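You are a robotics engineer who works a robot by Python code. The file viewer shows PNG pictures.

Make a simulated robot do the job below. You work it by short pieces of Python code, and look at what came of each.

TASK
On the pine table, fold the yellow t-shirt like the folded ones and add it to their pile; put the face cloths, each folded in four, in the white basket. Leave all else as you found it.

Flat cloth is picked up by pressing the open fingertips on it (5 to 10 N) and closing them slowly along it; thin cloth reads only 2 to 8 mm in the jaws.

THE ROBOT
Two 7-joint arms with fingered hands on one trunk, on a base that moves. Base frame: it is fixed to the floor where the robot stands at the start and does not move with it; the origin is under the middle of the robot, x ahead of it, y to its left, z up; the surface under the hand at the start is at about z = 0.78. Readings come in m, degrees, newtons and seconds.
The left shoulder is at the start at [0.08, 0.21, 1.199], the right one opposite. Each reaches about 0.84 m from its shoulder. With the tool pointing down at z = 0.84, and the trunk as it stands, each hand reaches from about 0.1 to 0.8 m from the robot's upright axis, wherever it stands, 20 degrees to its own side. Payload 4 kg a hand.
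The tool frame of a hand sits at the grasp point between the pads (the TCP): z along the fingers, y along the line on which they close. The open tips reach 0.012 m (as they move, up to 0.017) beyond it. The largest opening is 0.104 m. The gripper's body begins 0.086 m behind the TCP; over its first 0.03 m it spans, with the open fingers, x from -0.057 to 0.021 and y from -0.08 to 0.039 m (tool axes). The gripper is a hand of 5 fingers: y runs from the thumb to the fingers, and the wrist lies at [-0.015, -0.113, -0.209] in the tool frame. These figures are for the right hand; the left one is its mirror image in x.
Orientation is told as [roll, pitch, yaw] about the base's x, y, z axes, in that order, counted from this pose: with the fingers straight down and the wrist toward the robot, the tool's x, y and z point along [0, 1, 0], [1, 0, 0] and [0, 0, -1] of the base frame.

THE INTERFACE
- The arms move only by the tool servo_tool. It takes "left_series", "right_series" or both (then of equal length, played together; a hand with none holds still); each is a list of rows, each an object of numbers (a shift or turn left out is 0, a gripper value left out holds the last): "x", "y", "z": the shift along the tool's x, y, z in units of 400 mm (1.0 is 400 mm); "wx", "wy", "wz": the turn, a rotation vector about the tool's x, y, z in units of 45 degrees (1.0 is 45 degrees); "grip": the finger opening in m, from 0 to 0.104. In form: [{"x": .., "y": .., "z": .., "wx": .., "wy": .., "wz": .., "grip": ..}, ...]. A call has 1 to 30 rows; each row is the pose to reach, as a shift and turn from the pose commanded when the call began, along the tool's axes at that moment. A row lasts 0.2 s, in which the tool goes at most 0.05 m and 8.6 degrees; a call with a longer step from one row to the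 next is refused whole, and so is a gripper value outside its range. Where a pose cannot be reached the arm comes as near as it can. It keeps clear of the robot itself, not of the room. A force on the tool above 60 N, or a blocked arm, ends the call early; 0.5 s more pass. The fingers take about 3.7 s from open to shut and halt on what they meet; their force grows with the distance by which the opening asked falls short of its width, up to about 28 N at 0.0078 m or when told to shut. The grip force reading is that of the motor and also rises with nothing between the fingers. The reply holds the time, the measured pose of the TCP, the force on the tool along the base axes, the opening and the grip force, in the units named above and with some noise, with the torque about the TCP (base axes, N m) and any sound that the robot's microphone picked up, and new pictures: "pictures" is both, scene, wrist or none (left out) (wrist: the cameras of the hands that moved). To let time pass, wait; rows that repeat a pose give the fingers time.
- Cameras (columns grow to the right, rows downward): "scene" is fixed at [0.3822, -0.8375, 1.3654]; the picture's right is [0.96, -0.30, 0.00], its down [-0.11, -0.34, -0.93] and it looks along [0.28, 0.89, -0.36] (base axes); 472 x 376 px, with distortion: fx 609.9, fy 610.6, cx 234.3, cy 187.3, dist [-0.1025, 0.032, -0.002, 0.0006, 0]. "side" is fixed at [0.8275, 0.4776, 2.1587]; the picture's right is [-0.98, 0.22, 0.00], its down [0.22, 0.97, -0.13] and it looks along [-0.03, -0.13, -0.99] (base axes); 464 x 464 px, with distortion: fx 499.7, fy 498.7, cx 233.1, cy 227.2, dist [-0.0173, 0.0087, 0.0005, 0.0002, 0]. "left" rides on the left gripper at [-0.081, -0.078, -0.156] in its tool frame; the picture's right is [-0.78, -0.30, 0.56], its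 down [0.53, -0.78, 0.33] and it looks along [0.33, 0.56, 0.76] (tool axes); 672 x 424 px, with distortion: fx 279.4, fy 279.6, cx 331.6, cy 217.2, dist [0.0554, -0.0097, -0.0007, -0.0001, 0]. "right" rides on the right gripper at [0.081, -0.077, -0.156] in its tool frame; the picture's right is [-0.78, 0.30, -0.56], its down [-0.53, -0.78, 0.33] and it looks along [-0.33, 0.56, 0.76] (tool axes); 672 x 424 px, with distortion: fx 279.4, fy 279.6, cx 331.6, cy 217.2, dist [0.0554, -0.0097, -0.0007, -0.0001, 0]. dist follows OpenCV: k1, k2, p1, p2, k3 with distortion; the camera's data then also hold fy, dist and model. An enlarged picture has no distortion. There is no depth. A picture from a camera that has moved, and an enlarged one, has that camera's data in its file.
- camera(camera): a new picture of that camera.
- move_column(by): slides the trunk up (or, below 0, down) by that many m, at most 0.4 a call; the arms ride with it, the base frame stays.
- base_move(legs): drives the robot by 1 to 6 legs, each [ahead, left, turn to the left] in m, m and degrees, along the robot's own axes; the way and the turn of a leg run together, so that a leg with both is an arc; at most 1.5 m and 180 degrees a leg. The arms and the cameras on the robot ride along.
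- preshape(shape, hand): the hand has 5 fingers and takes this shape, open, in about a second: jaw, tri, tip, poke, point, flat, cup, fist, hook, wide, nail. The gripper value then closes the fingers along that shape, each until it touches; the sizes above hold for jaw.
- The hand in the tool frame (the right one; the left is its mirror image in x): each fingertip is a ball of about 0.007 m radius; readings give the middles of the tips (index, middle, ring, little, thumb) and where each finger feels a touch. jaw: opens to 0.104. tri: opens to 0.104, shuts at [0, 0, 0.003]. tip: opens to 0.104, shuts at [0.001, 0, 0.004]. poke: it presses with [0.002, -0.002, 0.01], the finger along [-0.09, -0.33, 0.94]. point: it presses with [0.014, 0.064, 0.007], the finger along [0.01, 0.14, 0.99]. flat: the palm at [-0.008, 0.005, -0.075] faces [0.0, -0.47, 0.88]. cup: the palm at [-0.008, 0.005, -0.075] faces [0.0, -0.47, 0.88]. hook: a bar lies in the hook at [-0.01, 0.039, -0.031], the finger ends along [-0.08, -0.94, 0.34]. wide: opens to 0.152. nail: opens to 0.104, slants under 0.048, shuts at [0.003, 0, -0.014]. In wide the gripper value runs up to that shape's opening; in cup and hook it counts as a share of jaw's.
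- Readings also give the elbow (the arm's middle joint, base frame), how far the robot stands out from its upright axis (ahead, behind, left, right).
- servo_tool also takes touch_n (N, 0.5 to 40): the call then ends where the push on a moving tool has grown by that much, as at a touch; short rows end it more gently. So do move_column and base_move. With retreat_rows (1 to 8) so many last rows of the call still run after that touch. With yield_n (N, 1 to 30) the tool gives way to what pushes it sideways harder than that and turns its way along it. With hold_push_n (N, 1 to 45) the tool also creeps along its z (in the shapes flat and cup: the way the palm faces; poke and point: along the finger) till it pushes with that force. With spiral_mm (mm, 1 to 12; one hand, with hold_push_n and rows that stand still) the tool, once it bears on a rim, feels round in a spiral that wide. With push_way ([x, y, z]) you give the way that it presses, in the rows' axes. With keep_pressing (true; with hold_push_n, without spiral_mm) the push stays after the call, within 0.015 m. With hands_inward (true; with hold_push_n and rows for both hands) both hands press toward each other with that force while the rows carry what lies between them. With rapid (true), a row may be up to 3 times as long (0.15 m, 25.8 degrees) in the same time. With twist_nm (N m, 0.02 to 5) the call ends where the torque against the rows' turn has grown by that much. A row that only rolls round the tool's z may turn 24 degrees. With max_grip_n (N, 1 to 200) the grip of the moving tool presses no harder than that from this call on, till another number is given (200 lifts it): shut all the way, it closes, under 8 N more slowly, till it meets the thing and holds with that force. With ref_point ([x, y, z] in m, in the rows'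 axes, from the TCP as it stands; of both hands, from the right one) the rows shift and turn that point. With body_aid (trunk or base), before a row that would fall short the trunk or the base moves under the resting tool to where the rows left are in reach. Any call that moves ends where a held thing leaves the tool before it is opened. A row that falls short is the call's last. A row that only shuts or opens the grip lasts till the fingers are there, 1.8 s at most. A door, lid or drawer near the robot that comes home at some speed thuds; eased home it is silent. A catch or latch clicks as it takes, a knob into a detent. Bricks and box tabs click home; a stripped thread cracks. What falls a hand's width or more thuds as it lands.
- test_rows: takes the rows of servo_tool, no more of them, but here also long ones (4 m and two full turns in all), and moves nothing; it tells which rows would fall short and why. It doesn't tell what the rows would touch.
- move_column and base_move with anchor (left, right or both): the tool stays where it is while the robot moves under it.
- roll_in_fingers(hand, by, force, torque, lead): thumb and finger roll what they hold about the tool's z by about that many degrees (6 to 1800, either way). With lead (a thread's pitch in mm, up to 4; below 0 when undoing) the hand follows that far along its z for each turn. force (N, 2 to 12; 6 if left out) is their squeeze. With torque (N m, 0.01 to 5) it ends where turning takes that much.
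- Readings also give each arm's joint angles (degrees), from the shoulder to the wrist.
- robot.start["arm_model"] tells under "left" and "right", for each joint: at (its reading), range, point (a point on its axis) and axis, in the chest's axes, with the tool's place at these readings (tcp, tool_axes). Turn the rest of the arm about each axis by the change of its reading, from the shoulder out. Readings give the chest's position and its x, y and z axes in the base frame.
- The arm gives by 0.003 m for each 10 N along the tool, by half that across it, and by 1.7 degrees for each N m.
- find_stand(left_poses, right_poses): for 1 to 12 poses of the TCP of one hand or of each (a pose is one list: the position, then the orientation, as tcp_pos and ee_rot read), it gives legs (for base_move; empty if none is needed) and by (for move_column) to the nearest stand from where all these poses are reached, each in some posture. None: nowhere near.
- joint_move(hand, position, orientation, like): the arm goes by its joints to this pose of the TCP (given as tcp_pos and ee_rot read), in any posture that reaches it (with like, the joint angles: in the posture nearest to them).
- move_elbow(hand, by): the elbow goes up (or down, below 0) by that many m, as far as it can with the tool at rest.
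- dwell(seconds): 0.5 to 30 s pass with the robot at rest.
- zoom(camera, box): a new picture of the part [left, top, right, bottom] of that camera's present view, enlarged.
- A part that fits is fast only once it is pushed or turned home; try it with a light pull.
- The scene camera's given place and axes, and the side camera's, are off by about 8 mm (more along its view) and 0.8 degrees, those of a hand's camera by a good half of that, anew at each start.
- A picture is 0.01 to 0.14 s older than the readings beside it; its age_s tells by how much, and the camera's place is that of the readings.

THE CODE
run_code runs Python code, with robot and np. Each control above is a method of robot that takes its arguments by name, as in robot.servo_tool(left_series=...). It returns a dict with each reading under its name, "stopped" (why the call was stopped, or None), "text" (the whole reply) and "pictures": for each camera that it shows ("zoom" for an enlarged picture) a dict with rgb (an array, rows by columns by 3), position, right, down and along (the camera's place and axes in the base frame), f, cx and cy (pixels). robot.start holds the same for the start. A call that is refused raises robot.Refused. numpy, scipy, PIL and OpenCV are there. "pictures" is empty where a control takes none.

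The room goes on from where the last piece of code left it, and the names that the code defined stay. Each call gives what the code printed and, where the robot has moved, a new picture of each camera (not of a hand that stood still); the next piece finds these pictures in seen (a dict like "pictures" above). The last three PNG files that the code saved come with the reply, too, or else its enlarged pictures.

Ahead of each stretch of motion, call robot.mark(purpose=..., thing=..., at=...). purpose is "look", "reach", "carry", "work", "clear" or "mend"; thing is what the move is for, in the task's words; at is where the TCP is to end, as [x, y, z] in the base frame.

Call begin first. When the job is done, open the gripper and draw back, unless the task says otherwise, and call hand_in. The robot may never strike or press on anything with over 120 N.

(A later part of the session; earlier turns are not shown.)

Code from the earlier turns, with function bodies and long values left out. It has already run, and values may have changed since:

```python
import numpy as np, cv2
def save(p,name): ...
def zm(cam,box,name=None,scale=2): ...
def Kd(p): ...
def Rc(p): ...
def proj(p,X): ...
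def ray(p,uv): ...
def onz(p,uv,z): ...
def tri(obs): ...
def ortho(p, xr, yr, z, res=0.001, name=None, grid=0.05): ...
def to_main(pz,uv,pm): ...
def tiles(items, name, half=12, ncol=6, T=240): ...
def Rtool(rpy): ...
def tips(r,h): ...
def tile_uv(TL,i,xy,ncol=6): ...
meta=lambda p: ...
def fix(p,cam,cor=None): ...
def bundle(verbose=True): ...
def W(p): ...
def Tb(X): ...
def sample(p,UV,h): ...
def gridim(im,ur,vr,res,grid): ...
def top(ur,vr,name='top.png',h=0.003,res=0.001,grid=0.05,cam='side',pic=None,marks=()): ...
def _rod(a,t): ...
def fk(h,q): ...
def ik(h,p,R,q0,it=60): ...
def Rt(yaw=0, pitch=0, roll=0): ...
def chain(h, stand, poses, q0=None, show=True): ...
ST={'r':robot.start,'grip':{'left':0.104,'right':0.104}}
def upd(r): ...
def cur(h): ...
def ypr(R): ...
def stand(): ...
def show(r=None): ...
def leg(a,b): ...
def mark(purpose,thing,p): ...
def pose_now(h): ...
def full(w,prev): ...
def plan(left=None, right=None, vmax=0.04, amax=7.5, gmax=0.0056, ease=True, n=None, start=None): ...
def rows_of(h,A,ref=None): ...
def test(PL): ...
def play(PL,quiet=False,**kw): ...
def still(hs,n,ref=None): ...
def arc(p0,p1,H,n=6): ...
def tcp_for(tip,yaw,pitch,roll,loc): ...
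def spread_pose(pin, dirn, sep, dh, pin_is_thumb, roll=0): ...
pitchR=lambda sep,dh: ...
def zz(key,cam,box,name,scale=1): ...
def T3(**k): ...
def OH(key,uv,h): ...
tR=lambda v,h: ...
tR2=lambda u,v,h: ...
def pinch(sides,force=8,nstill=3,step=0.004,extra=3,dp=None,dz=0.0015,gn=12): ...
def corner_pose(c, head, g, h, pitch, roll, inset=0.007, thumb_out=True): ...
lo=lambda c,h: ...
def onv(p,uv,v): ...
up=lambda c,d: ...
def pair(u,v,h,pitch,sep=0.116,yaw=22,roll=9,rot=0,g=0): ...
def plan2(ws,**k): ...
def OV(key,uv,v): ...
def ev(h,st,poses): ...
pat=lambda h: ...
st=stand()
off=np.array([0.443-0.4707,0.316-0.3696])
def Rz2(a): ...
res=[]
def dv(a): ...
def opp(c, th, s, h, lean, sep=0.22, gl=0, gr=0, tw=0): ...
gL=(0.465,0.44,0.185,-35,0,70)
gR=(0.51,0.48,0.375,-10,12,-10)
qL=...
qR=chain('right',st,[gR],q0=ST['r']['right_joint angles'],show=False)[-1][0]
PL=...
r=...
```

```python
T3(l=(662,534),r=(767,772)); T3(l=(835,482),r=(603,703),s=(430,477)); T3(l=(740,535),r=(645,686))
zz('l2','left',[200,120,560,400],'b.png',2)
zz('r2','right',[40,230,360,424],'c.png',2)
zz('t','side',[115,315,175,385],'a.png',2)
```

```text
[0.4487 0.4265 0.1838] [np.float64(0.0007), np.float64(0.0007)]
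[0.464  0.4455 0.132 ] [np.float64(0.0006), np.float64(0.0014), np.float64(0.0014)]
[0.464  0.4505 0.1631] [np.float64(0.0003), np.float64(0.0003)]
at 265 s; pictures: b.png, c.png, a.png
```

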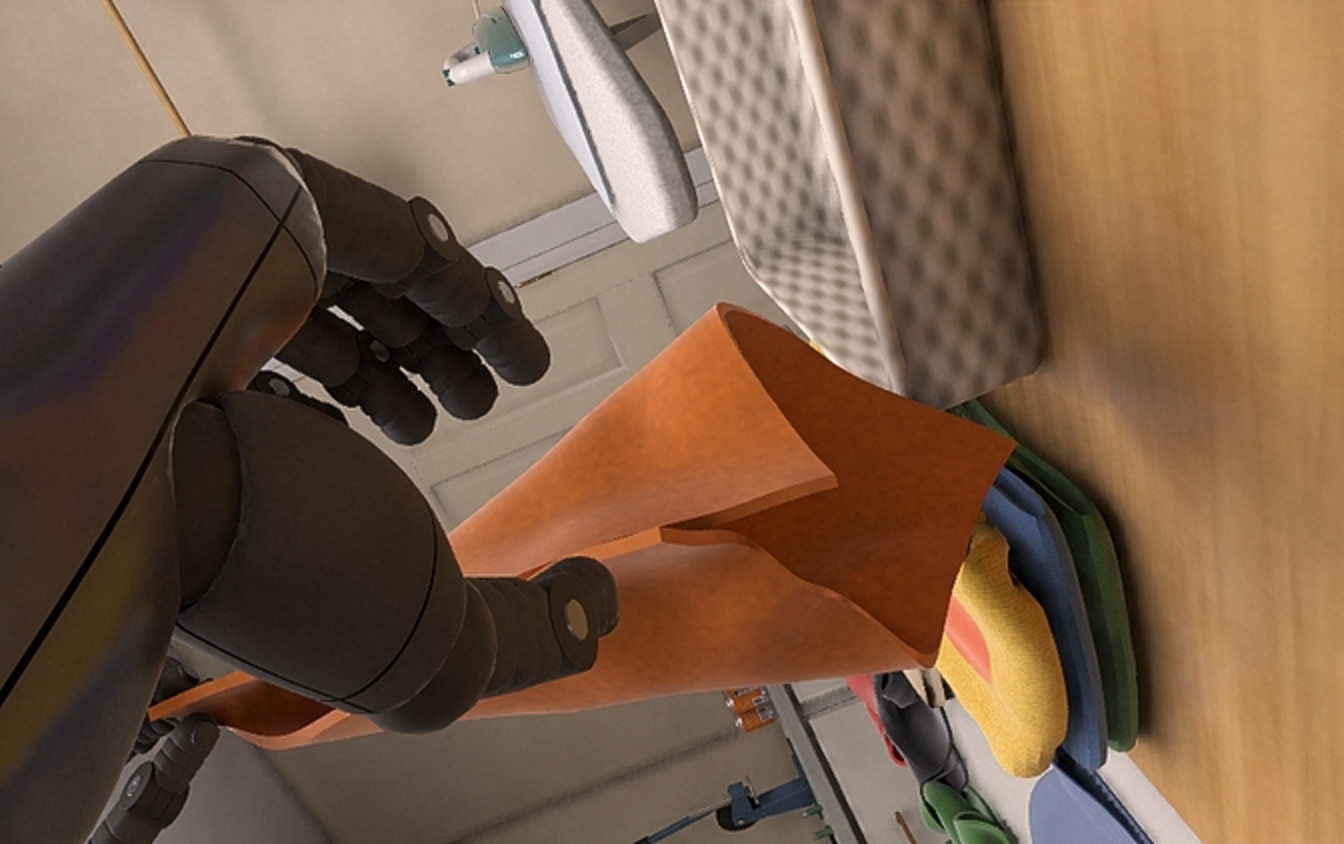

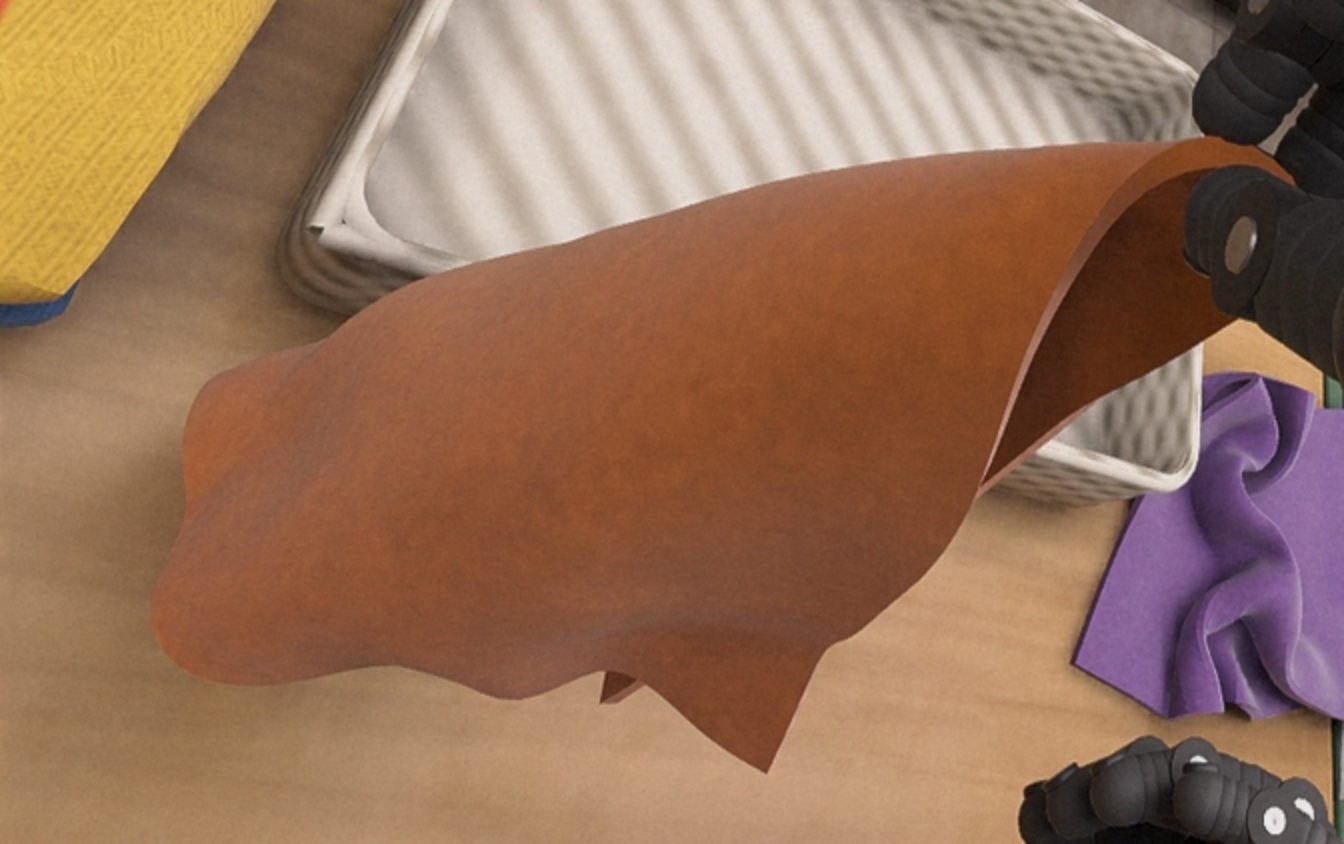

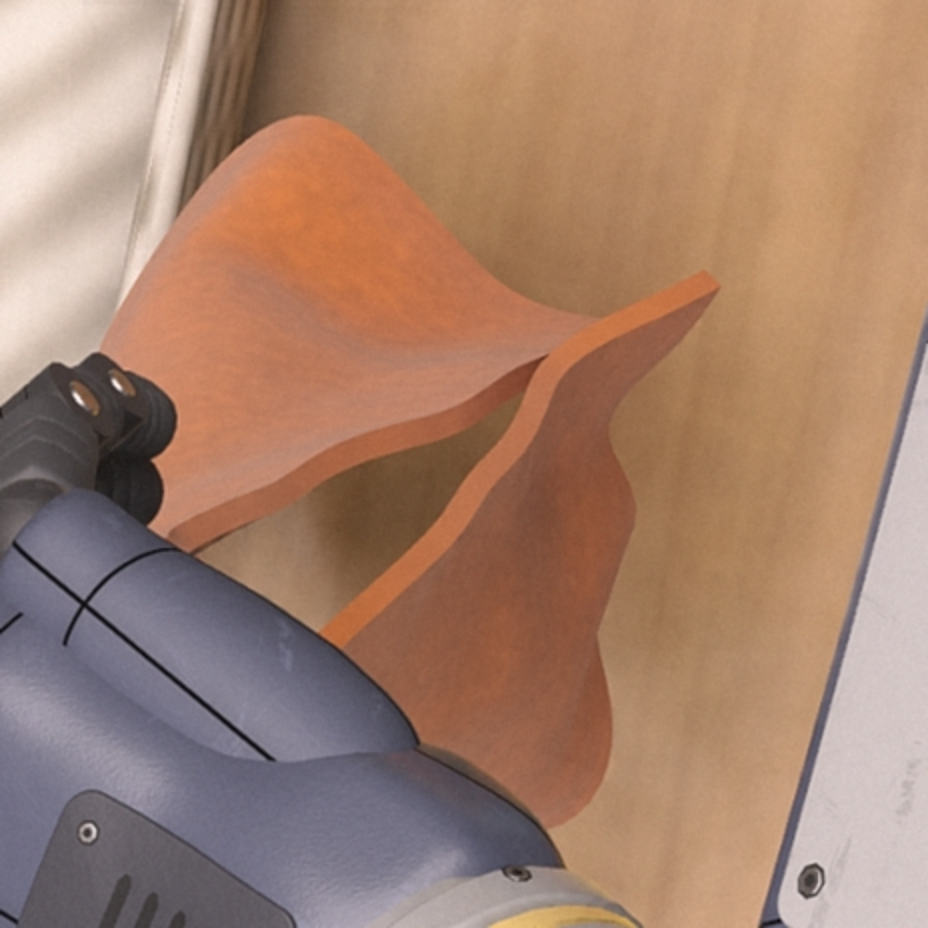

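```python
PL=plan(left=[(0.445,0.418,0.192,-36,0,68,0.028),(0.460,0.440,0.186,-36,0,68,0.018),(0.4605,0.4405,0.186,-36,0,68,0.0)],vmax=0.025)
PL['left']=np.vstack([PL['left'],PL['left'][-1:],PL['left'][-1:]])
r=play(PL,max_grip_n=12)
zz('l','left',[200,120,560,400],'b.png',2)
zz('t','side',[115,305,195,385],'a.png',2)
```

```text
stopped: None | t 267.7
left uvh [0.4601 0.4407 0.1857] ypr [-36.    0.1  67.9] F [ 2.8  3.2 -2.3] gap 0.0117 gf 12.0 q [3.8, 44.2, -93.7, 88.5, -27.8, -97.9, 20.2] elb [0.24 0.66 0.28]
right uvh [0.5101 0.4808 0.376 ] ypr [-10.2  13.1 -10. ] F [ 2.6 -1.1 -0.6] gap 0.0054 gf 12.2 q [-9.5, 87.9, -75.2, 74.3, 30.6, -111.2, 76.9] elb [0.35 0.24 0.48]
  > left_mean force: [3.87, 1.93, -2.28]
  > right_mean force: [1.96, -2.08, -0.55]
  > left joints allow a turn about the tool's z of: [150.0, -90.0]
stand [-0.032  0.398  3.4    1.278]
at 268 s; pictures: scene, left, side, b.png, a.png
```

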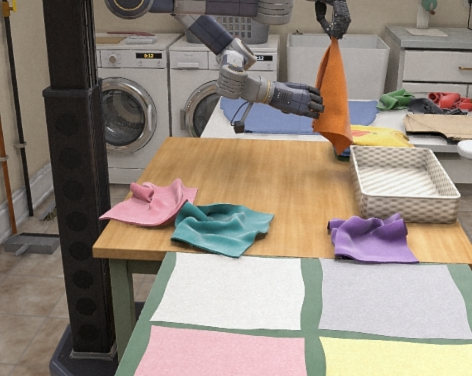

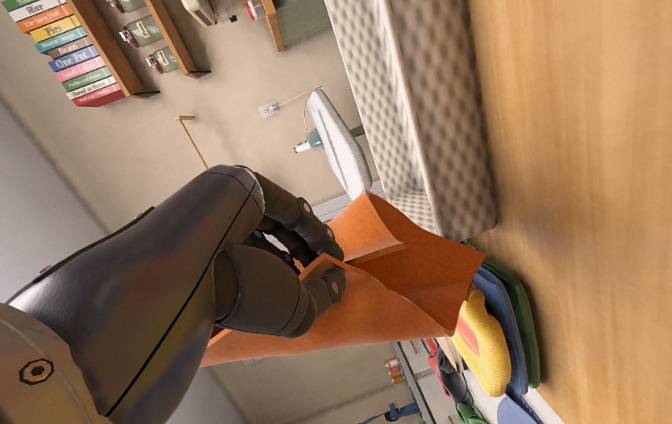

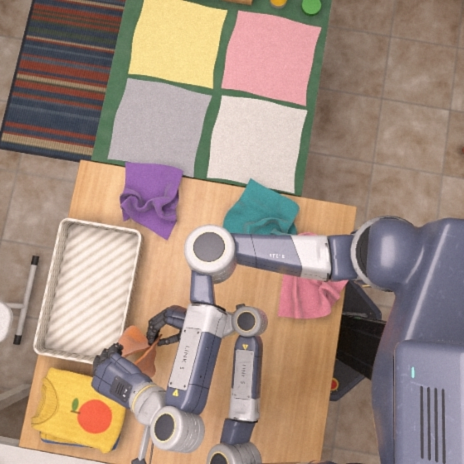

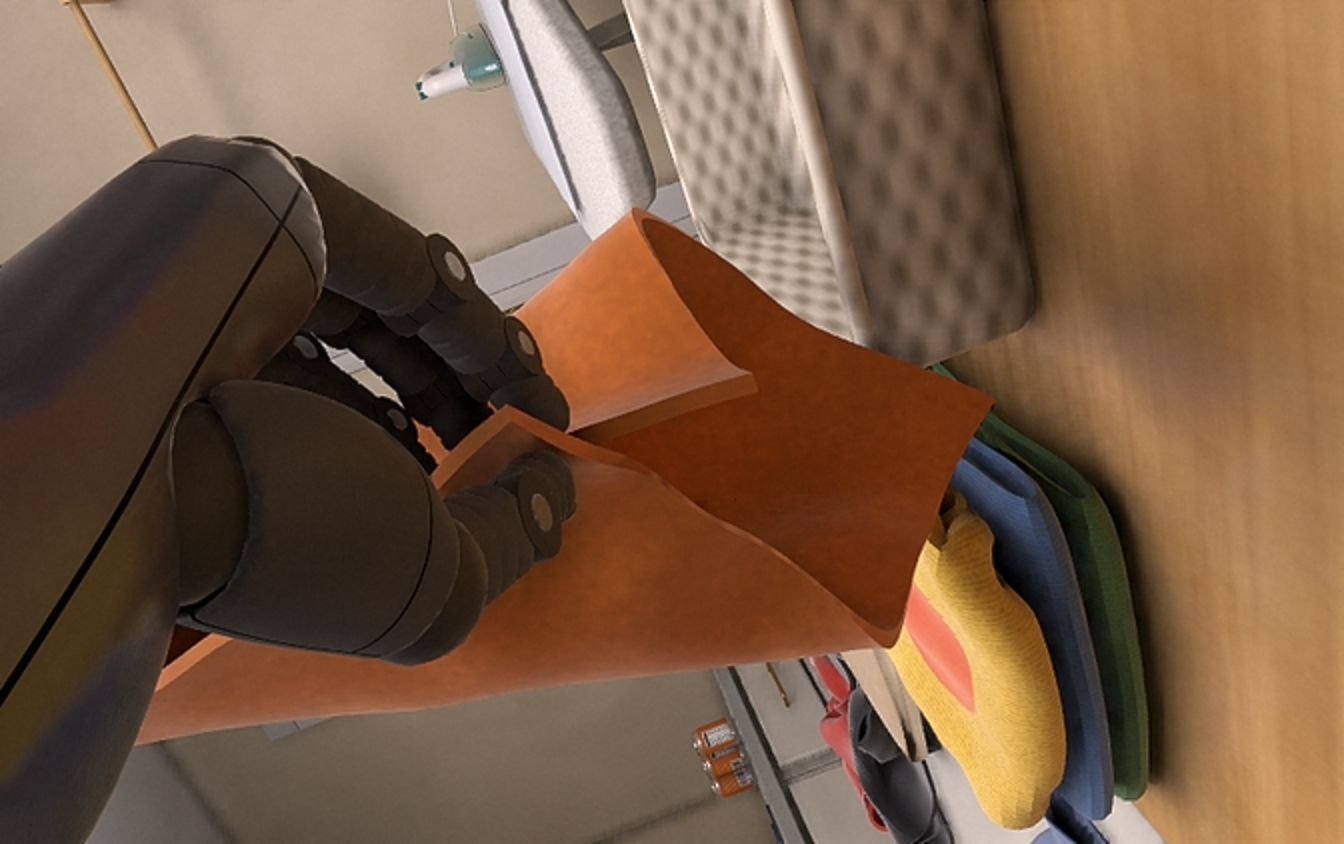

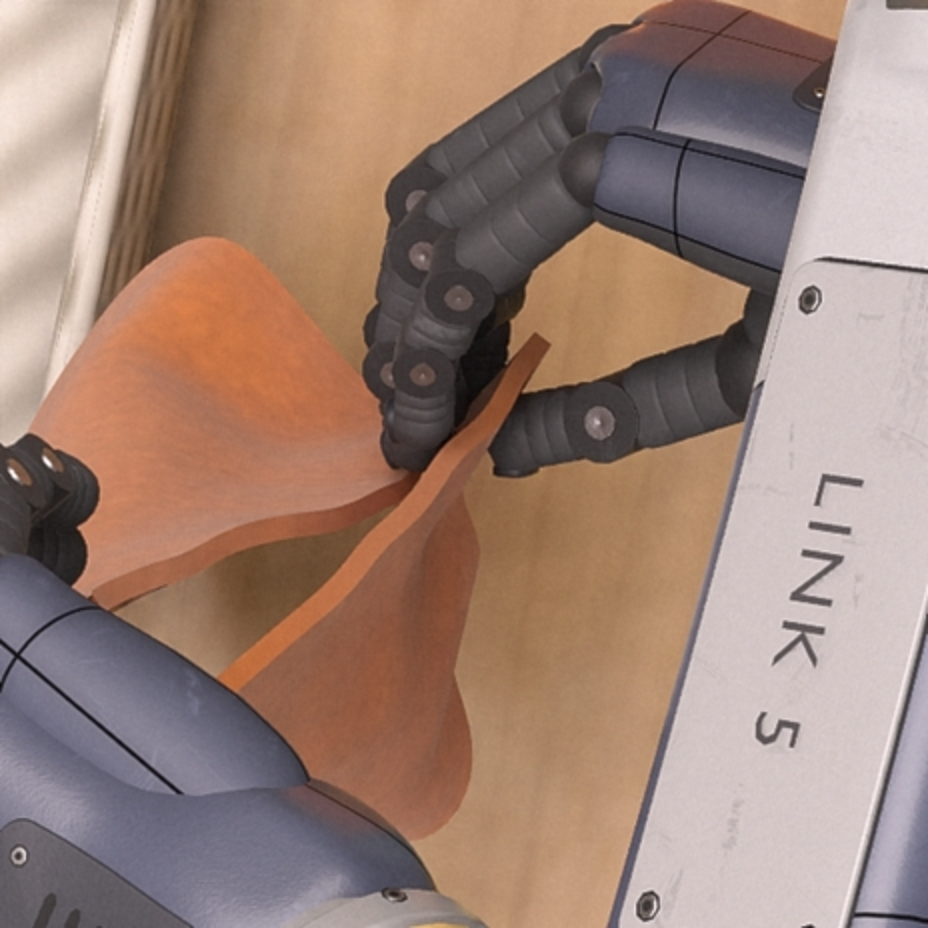

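```python
mark('work','orange face cloth',(0.354,0.323,0.29))
PL=plan(left=[(0.39,0.42,0.215,-52,0,52)],right=[(0.505,0.455,0.362,8,10,-8)],vmax=0.03)
r=play(PL)
zz('l','left',[200,120,560,400],'b.png',2)
zz('s','scene',[245,20,385,180],'a.png',2)
```

```text
stopped: None | t 269.8
left uvh [0.3906 0.4201 0.2151] ypr [-51.9  -0.   52.3] F [ 4.   2.1 -3. ] gap 0.009 gf 12.1 q [18.0, 43.0, -99.5, 114.4, -17.4, -92.8, 13.3] elb [0.22 0.7  0.28]
right uvh [0.5051 0.4542 0.3618] ypr [ 8.3  9.6 -7.9] F [ 1.3  1.8 -0.7] gap 0.0054 gf 11.9 q [5.8, 85.0, -74.2, 90.2, 37.0, -98.1, 65.4] elb [0.36 0.16 0.47]
  > left joints allow a turn about the tool's z of: [150.0, -180.0]
  > right joints allow a turn about the tool's z of: [100.0, -150.0]
stand [-0.032  0.398  3.4    1.279]
at 271 s; pictures: scene, right, left, side, b.png, a.png
```

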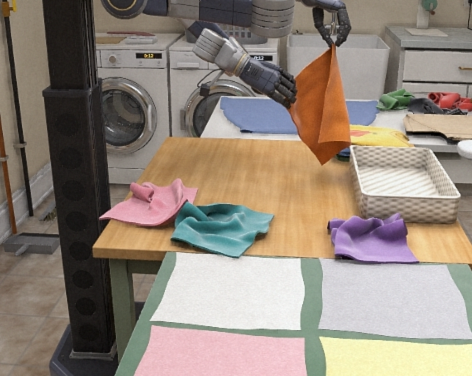

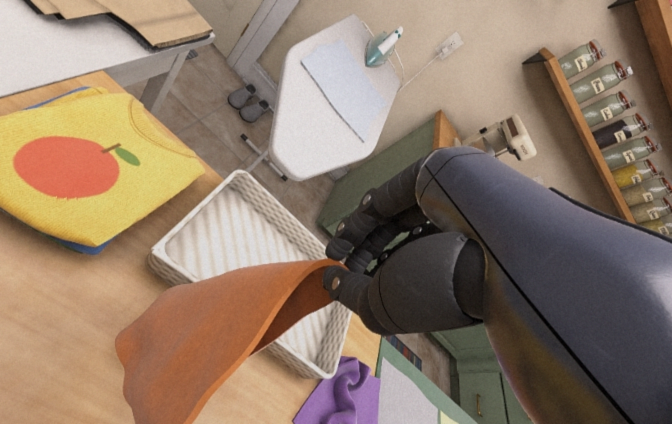

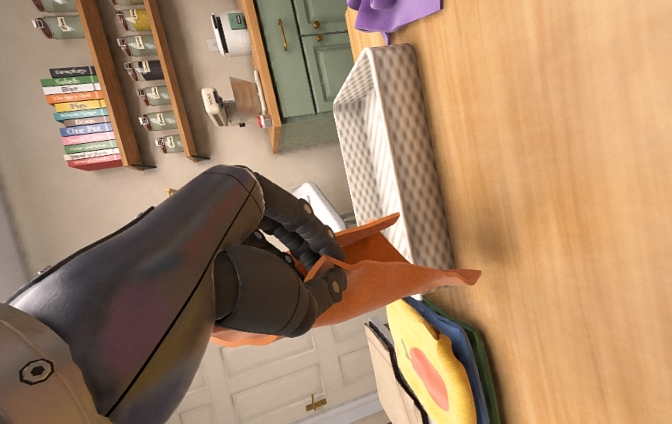

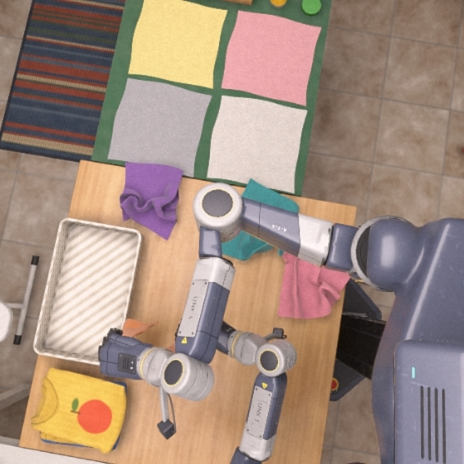

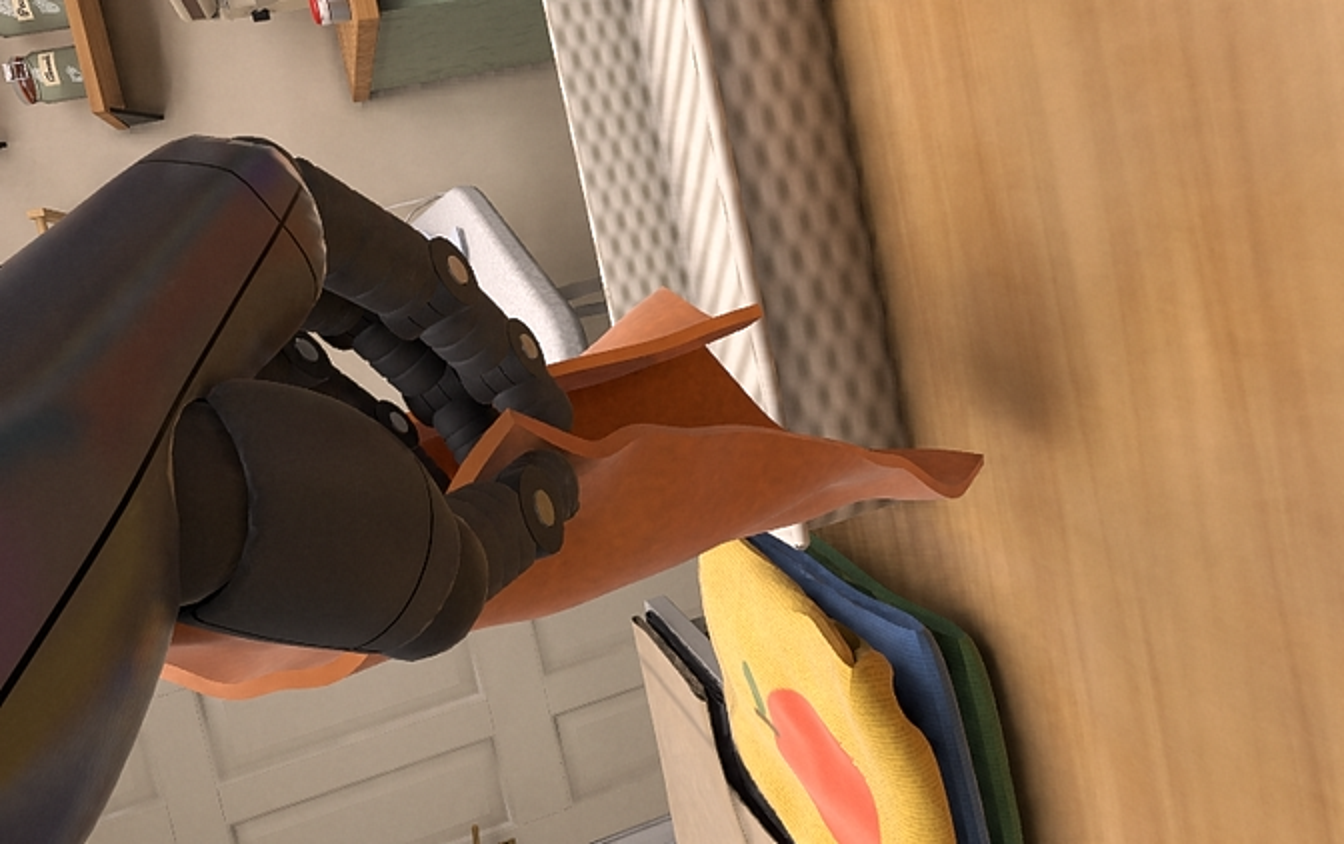

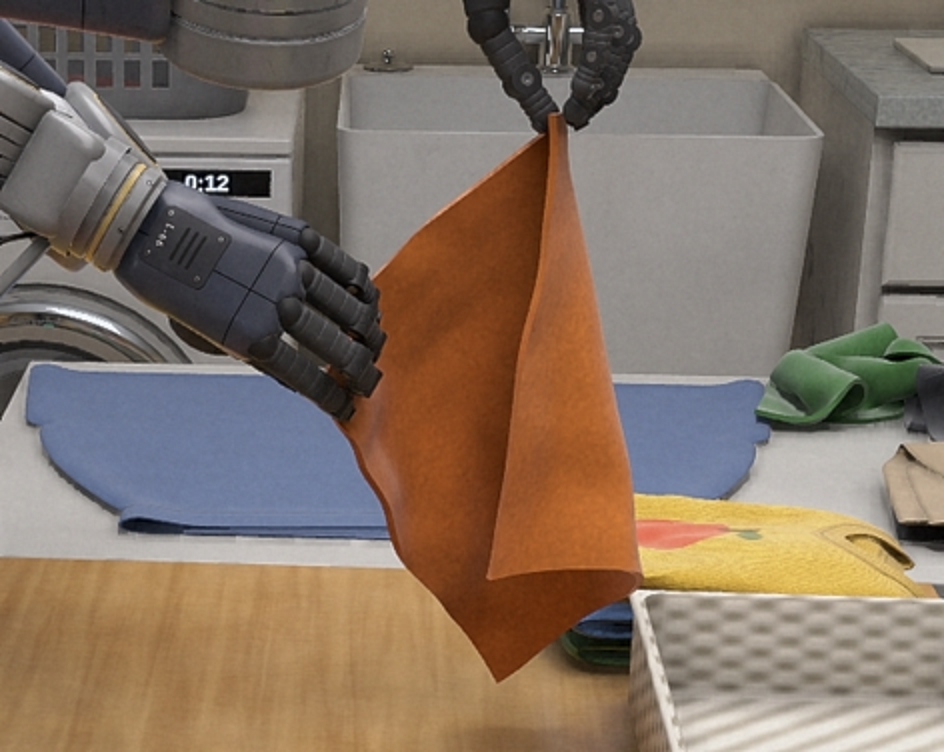

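```python
cF=(0.385,0.43); TH1=75
P1=opp(cF,TH1,-0.11,0.28,0,sep=0.21)
PL=plan(left=[(0.31,0.39,0.255,-80,0,25),P1[0]],right=[(0.485,0.38,0.325,42,5,-4),P1[1]],vmax=0.035)
print(np.linalg.norm(PL['left'][:,:3]-PL['right'][:,:3],axis=1).round(3))
r=test(PL)
if 'every row' in r['text']:
    r=play(PL)
    zz('s','scene',[190,30,350,210],'a.png',2)
```

```text
[0.188 0.185 0.184 0.185 0.186 0.189 0.192 0.196 0.2   0.205 0.208 0.21 ]
rows 12 | every row is in reach
left fingertips at the last pose, as now bent (base frame): [[0.785, 0.549, 1.057], [0.797, 0.538, 1.057], [0.814, 0.53, 1.06], [0.824, 0.52, 1.072], [0.797, 0.558, 1.059]]
right fingertips at the last pose, as now bent (base frame): [[0.966, 0.437, 1.056], [0.977, 0.425, 1.056], [0.987, 0.413, 1.059], [1.001, 0.404, 1.073], [0.959, 0.421, 1.058]]
stopped: None | t 275.0
left uvh [0.2552 0.3512 0.2791] ypr [-1.052e+02  2.000e-01  1.000e-01] F [ 0.4 -0.4  1.7] gap 0.009 gf 12.2 q [16.9, 57.8, -67.9, 111.9, 80.1, -85.6, -23.2] elb [0.26 0.71 0.33]
right uvh [0.4582 0.2971 0.2807] ypr [74.8 -0.1 -0.1] F [3. 1. 0.] gap 0.0054 gf 12.2 q [47.6, 69.0, -70.7, 93.6, 88.2, -77.6, -31.6] elb [ 0.24 -0.02  0.39]
  > left joints allow a turn about the tool's z of: [170.0, -160.0]
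  > right joints allow a turn about the tool's z of: [190.0, -140.0]
stand [-0.032  0.398  3.4    1.279]
at 275 s; pictures: scene, right, left, side, a.png
```

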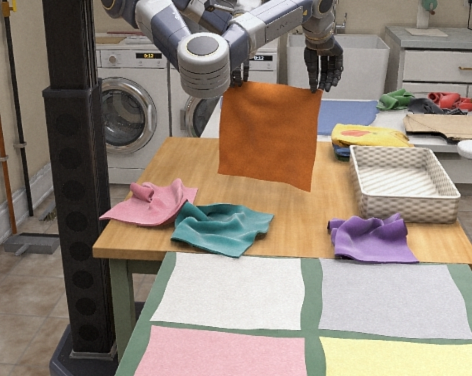

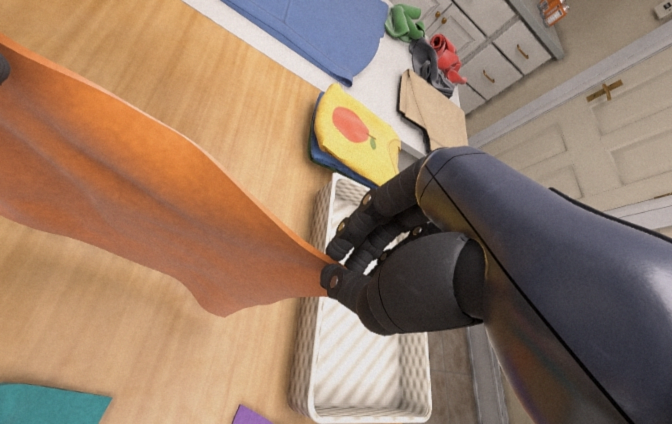

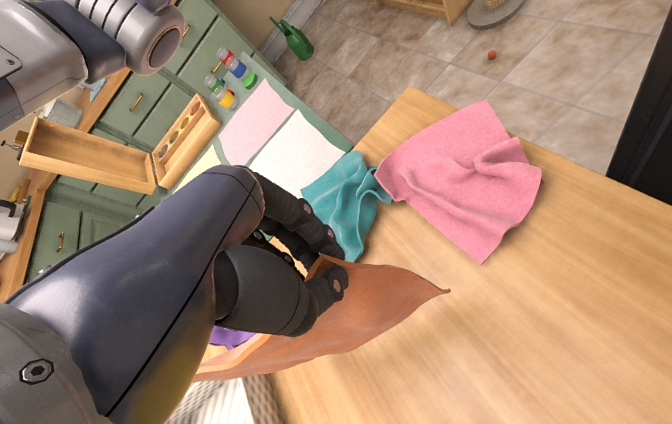

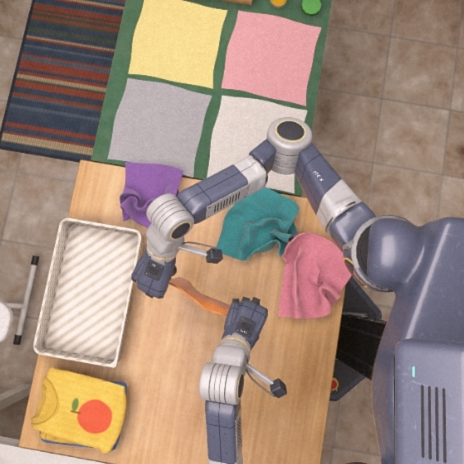

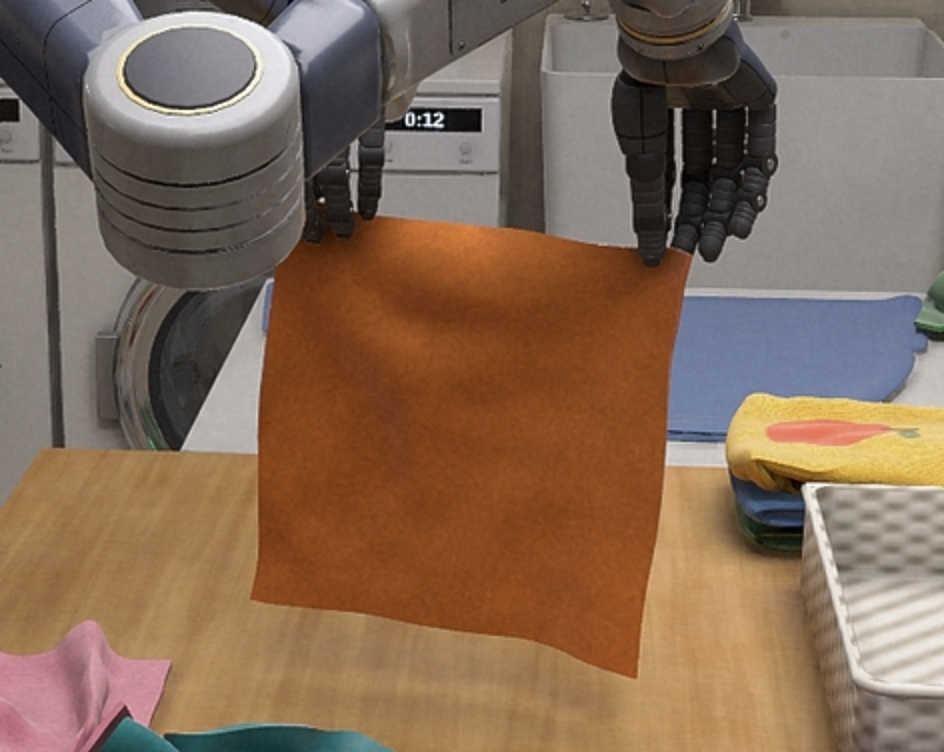

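```python
def OP(key,uv,p0,n):
    a=OH(key,uv,0.0); b=OH(key,uv,0.1); n=np.array(n); s=((np.array(p0)-a)@n)/((b-a)@n); return a+(b-a)*s
n=np.r_[dv(75),0]; p0=(pose_now('left')[:3]+pose_now('right')[:3])/2
for uv in ((252,599),(637,680),(691,253),(400,217),(520,230),(450,628)): 
    X=OP('s',uv,p0,n); print(uv,X.round(3),'along',((X-p0)[:2]@dv(165)).round(3))
zz('l','left',[280,220,480,350],'b.png',2)
zz('r','right',[150,230,380,350],'c.png',2)
```

```text
(252, 599) [0.222 0.36  0.041] along 0.139
(637, 680) [0.459 0.297 0.022] along -0.105
(691, 253) [0.476 0.292 0.279] along -0.123
(400, 217) [0.312 0.336 0.286] along 0.046
(520, 230) [0.381 0.318 0.284] along -0.025
(450, 628) [0.346 0.327 0.039] along 0.011
at 276 s; pictures: b.png, c.png
```

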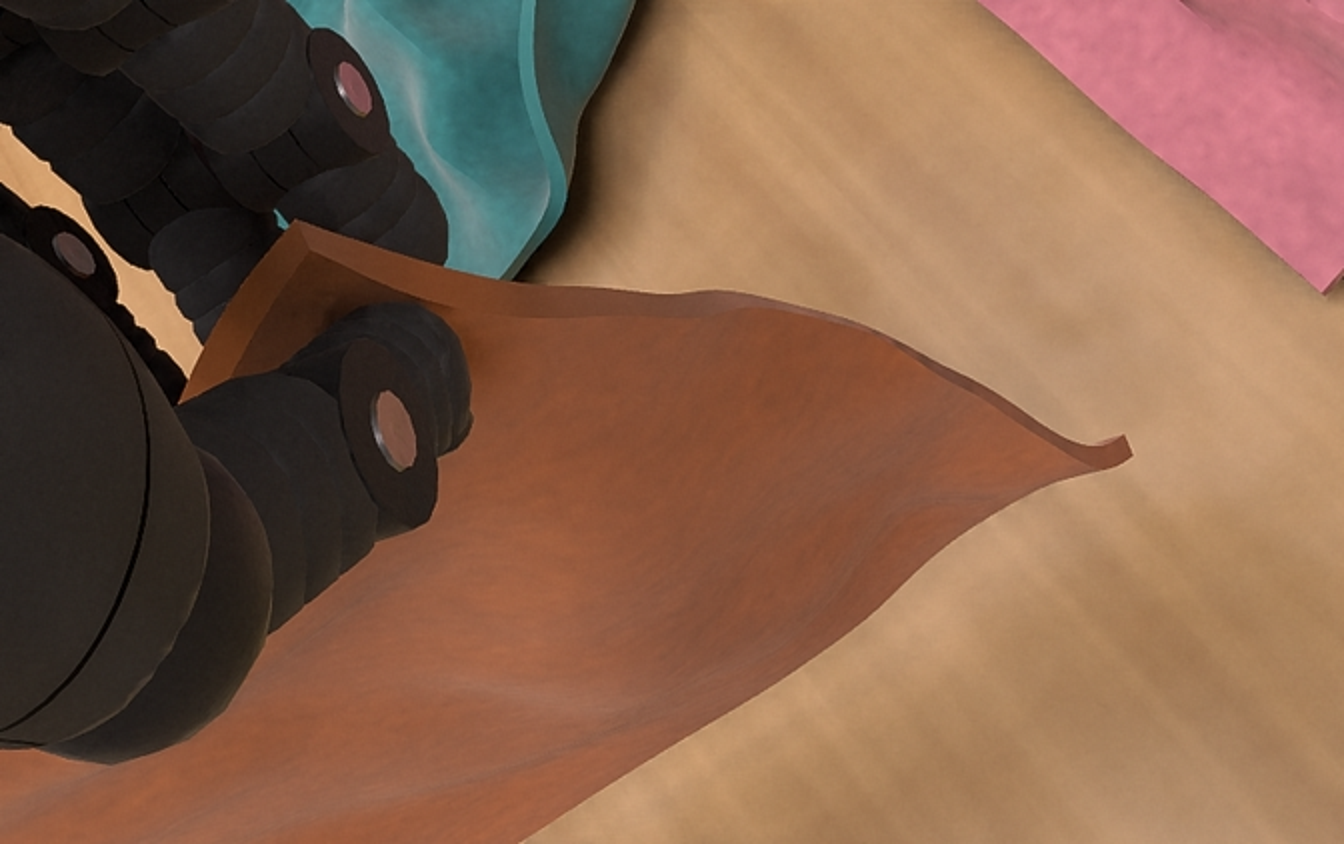

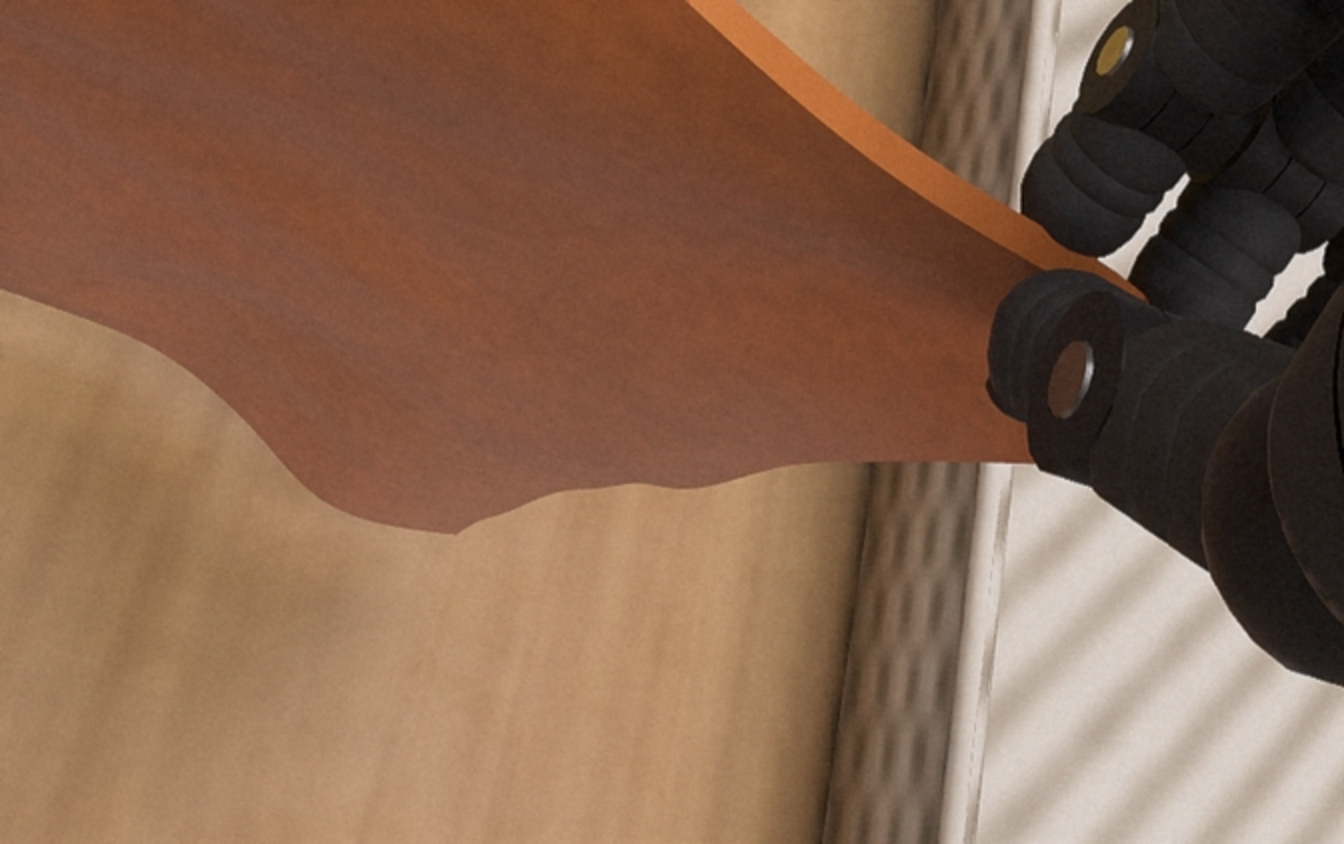

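```python
sp=0.213
PL=plan2([opp(cF,TH1,-0.092,0.252,-3,sep=sp),opp(cF,TH1,-0.045,0.21,-6,sep=sp),opp(cF,TH1,0.02,0.162,-8,sep=sp),opp(cF,TH1,0.065,0.135,-8,sep=sp)],vmax=0.028)
r=test(PL)
if 'every row' in r['text']:
    r=play(PL)
    zz('s','scene',[190,90,350,210],'a.png',2)
    top((0.18,0.56),(0.24,0.62),'b.png',h=0.004,res=0.0005,grid=0.02)
```

```text
rows 11 | every row is in reach
left fingertips at the last pose, as now bent (base frame): [[0.888, 0.688, 0.913], [0.902, 0.679, 0.914], [0.918, 0.671, 0.917], [0.929, 0.662, 0.929], [0.901, 0.699, 0.914]]
right fingertips at the last pose, as now bent (base frame): [[1.073, 0.574, 0.909], [1.084, 0.562, 0.911], [1.095, 0.55, 0.913], [1.11, 0.543, 0.926], [1.065, 0.559, 0.914]]
stopped: None | t 279.6
left uvh [0.2982 0.5213 0.1361] ypr [-104.7    7.8   -0.4] F [-0.2  0.3  0.2] gap 0.0091 gf 11.9 q [64.2, 38.3, -85.9, 99.2, 82.8, -89.9, -75.7] elb [0.09 0.79 0.26]
right uvh [0.5055 0.4658 0.1346] ypr [74.9 -7.8 -0.2] F [ 2.   0.6 -0.4] gap 0.0054 gf 11.6 q [11.1, 64.5, -79.0, 61.1, 75.1, -60.0, -27.2] elb [0.32 0.13 0.37]
  > left joints allow a turn about the tool's z of: [150.0, -160.0]
  > right joints allow a turn about the tool's z of: [150.0, -50.0]
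stand [-0.032  0.398  3.4    1.279]
at 280 s; pictures: scene, right, left, side, a.png, b.png
```

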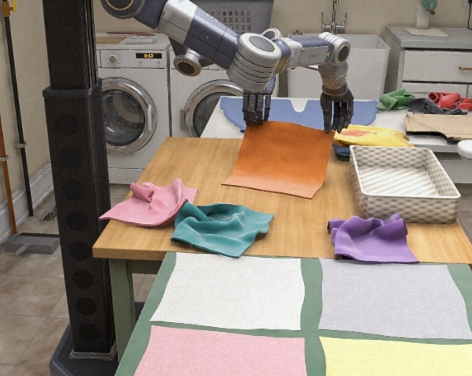

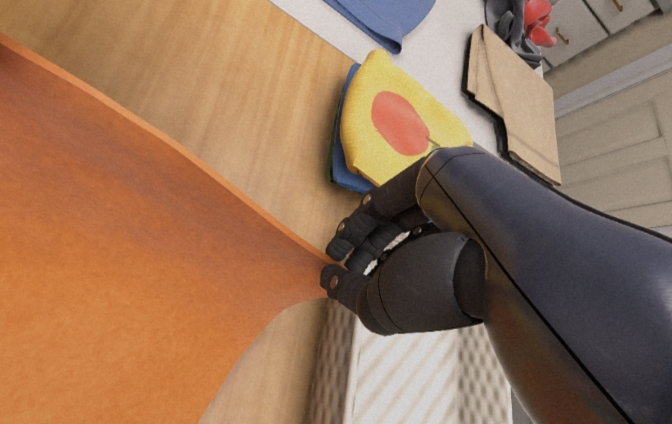

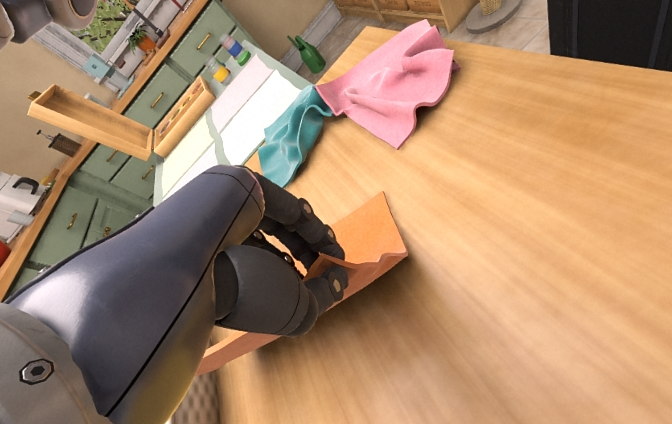

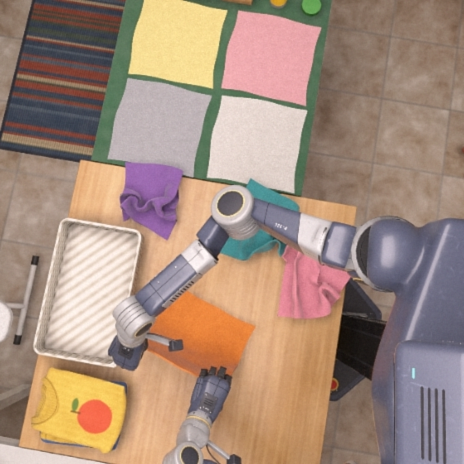

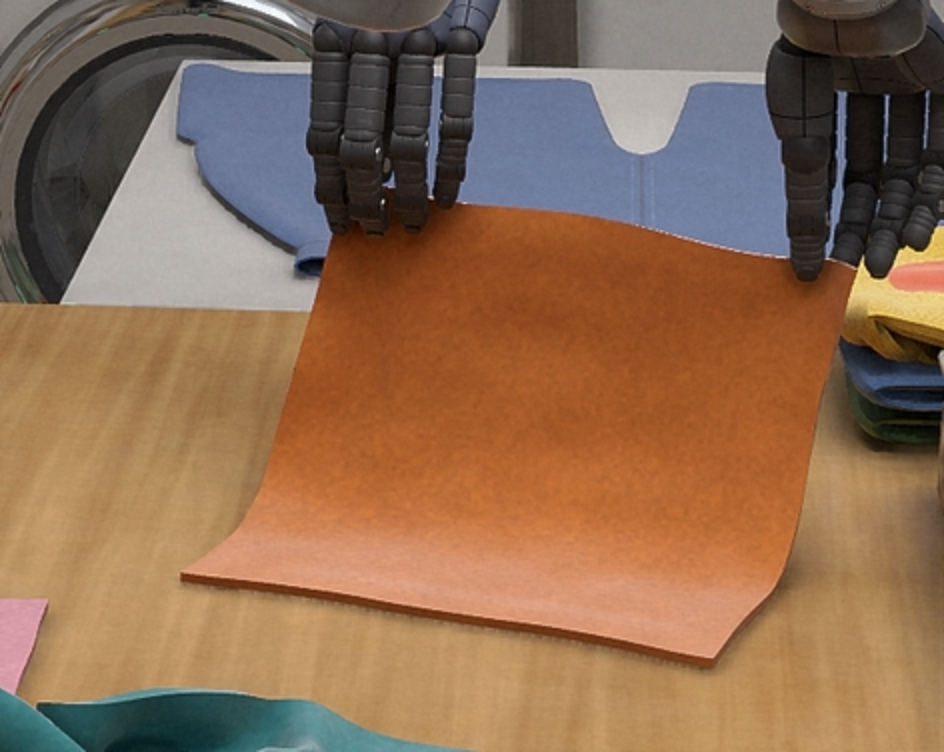

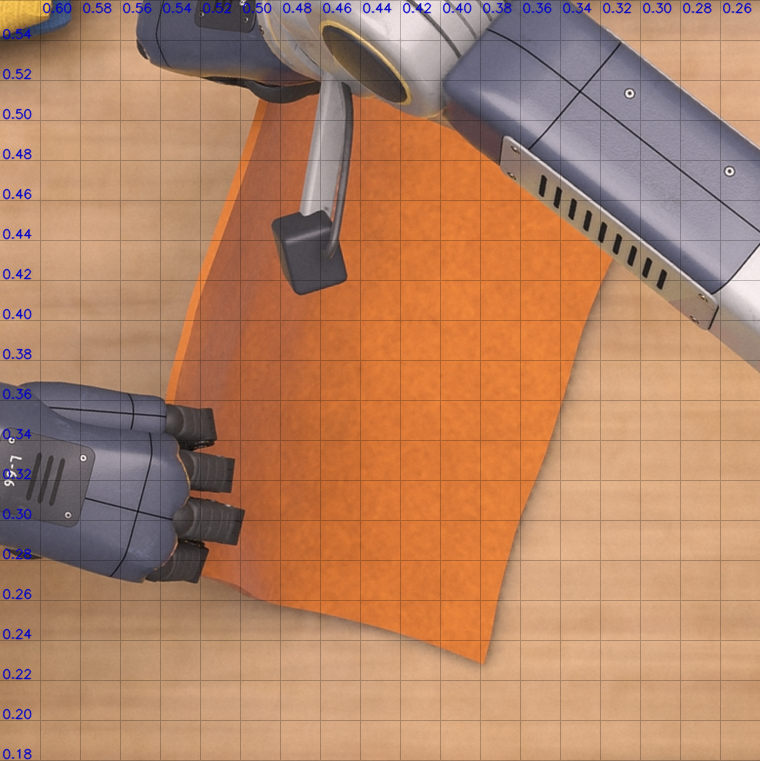

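```python
cN=OH('s',(182,577),0.003); cFar=OH('s',(713,661),0.003); print(cN.round(4),cFar.round(4),np.linalg.norm(cN-cFar))
def in_tool(h,key,uv,y=0.0):
    p,R=cur(h); X=OP(key,uv,p+R[:,1]*y,R[:,1]); return (R.T@(X-p)).round(4)
zz('l','left',[280,220,480,350],'b.png',2)
print('L corner',in_tool('left','l',(303,228)),'R corner',in_tool('right','s',(857,265)))
```

```text
[0.2287 0.3815 0.003 ] [0.4627 0.3066 0.003 ] 0.2456347348149537
L corner [-0.0146  0.     -0.0273] R corner [-0.0194  0.      0.0014]
at 280 s; pictures: b.png
```

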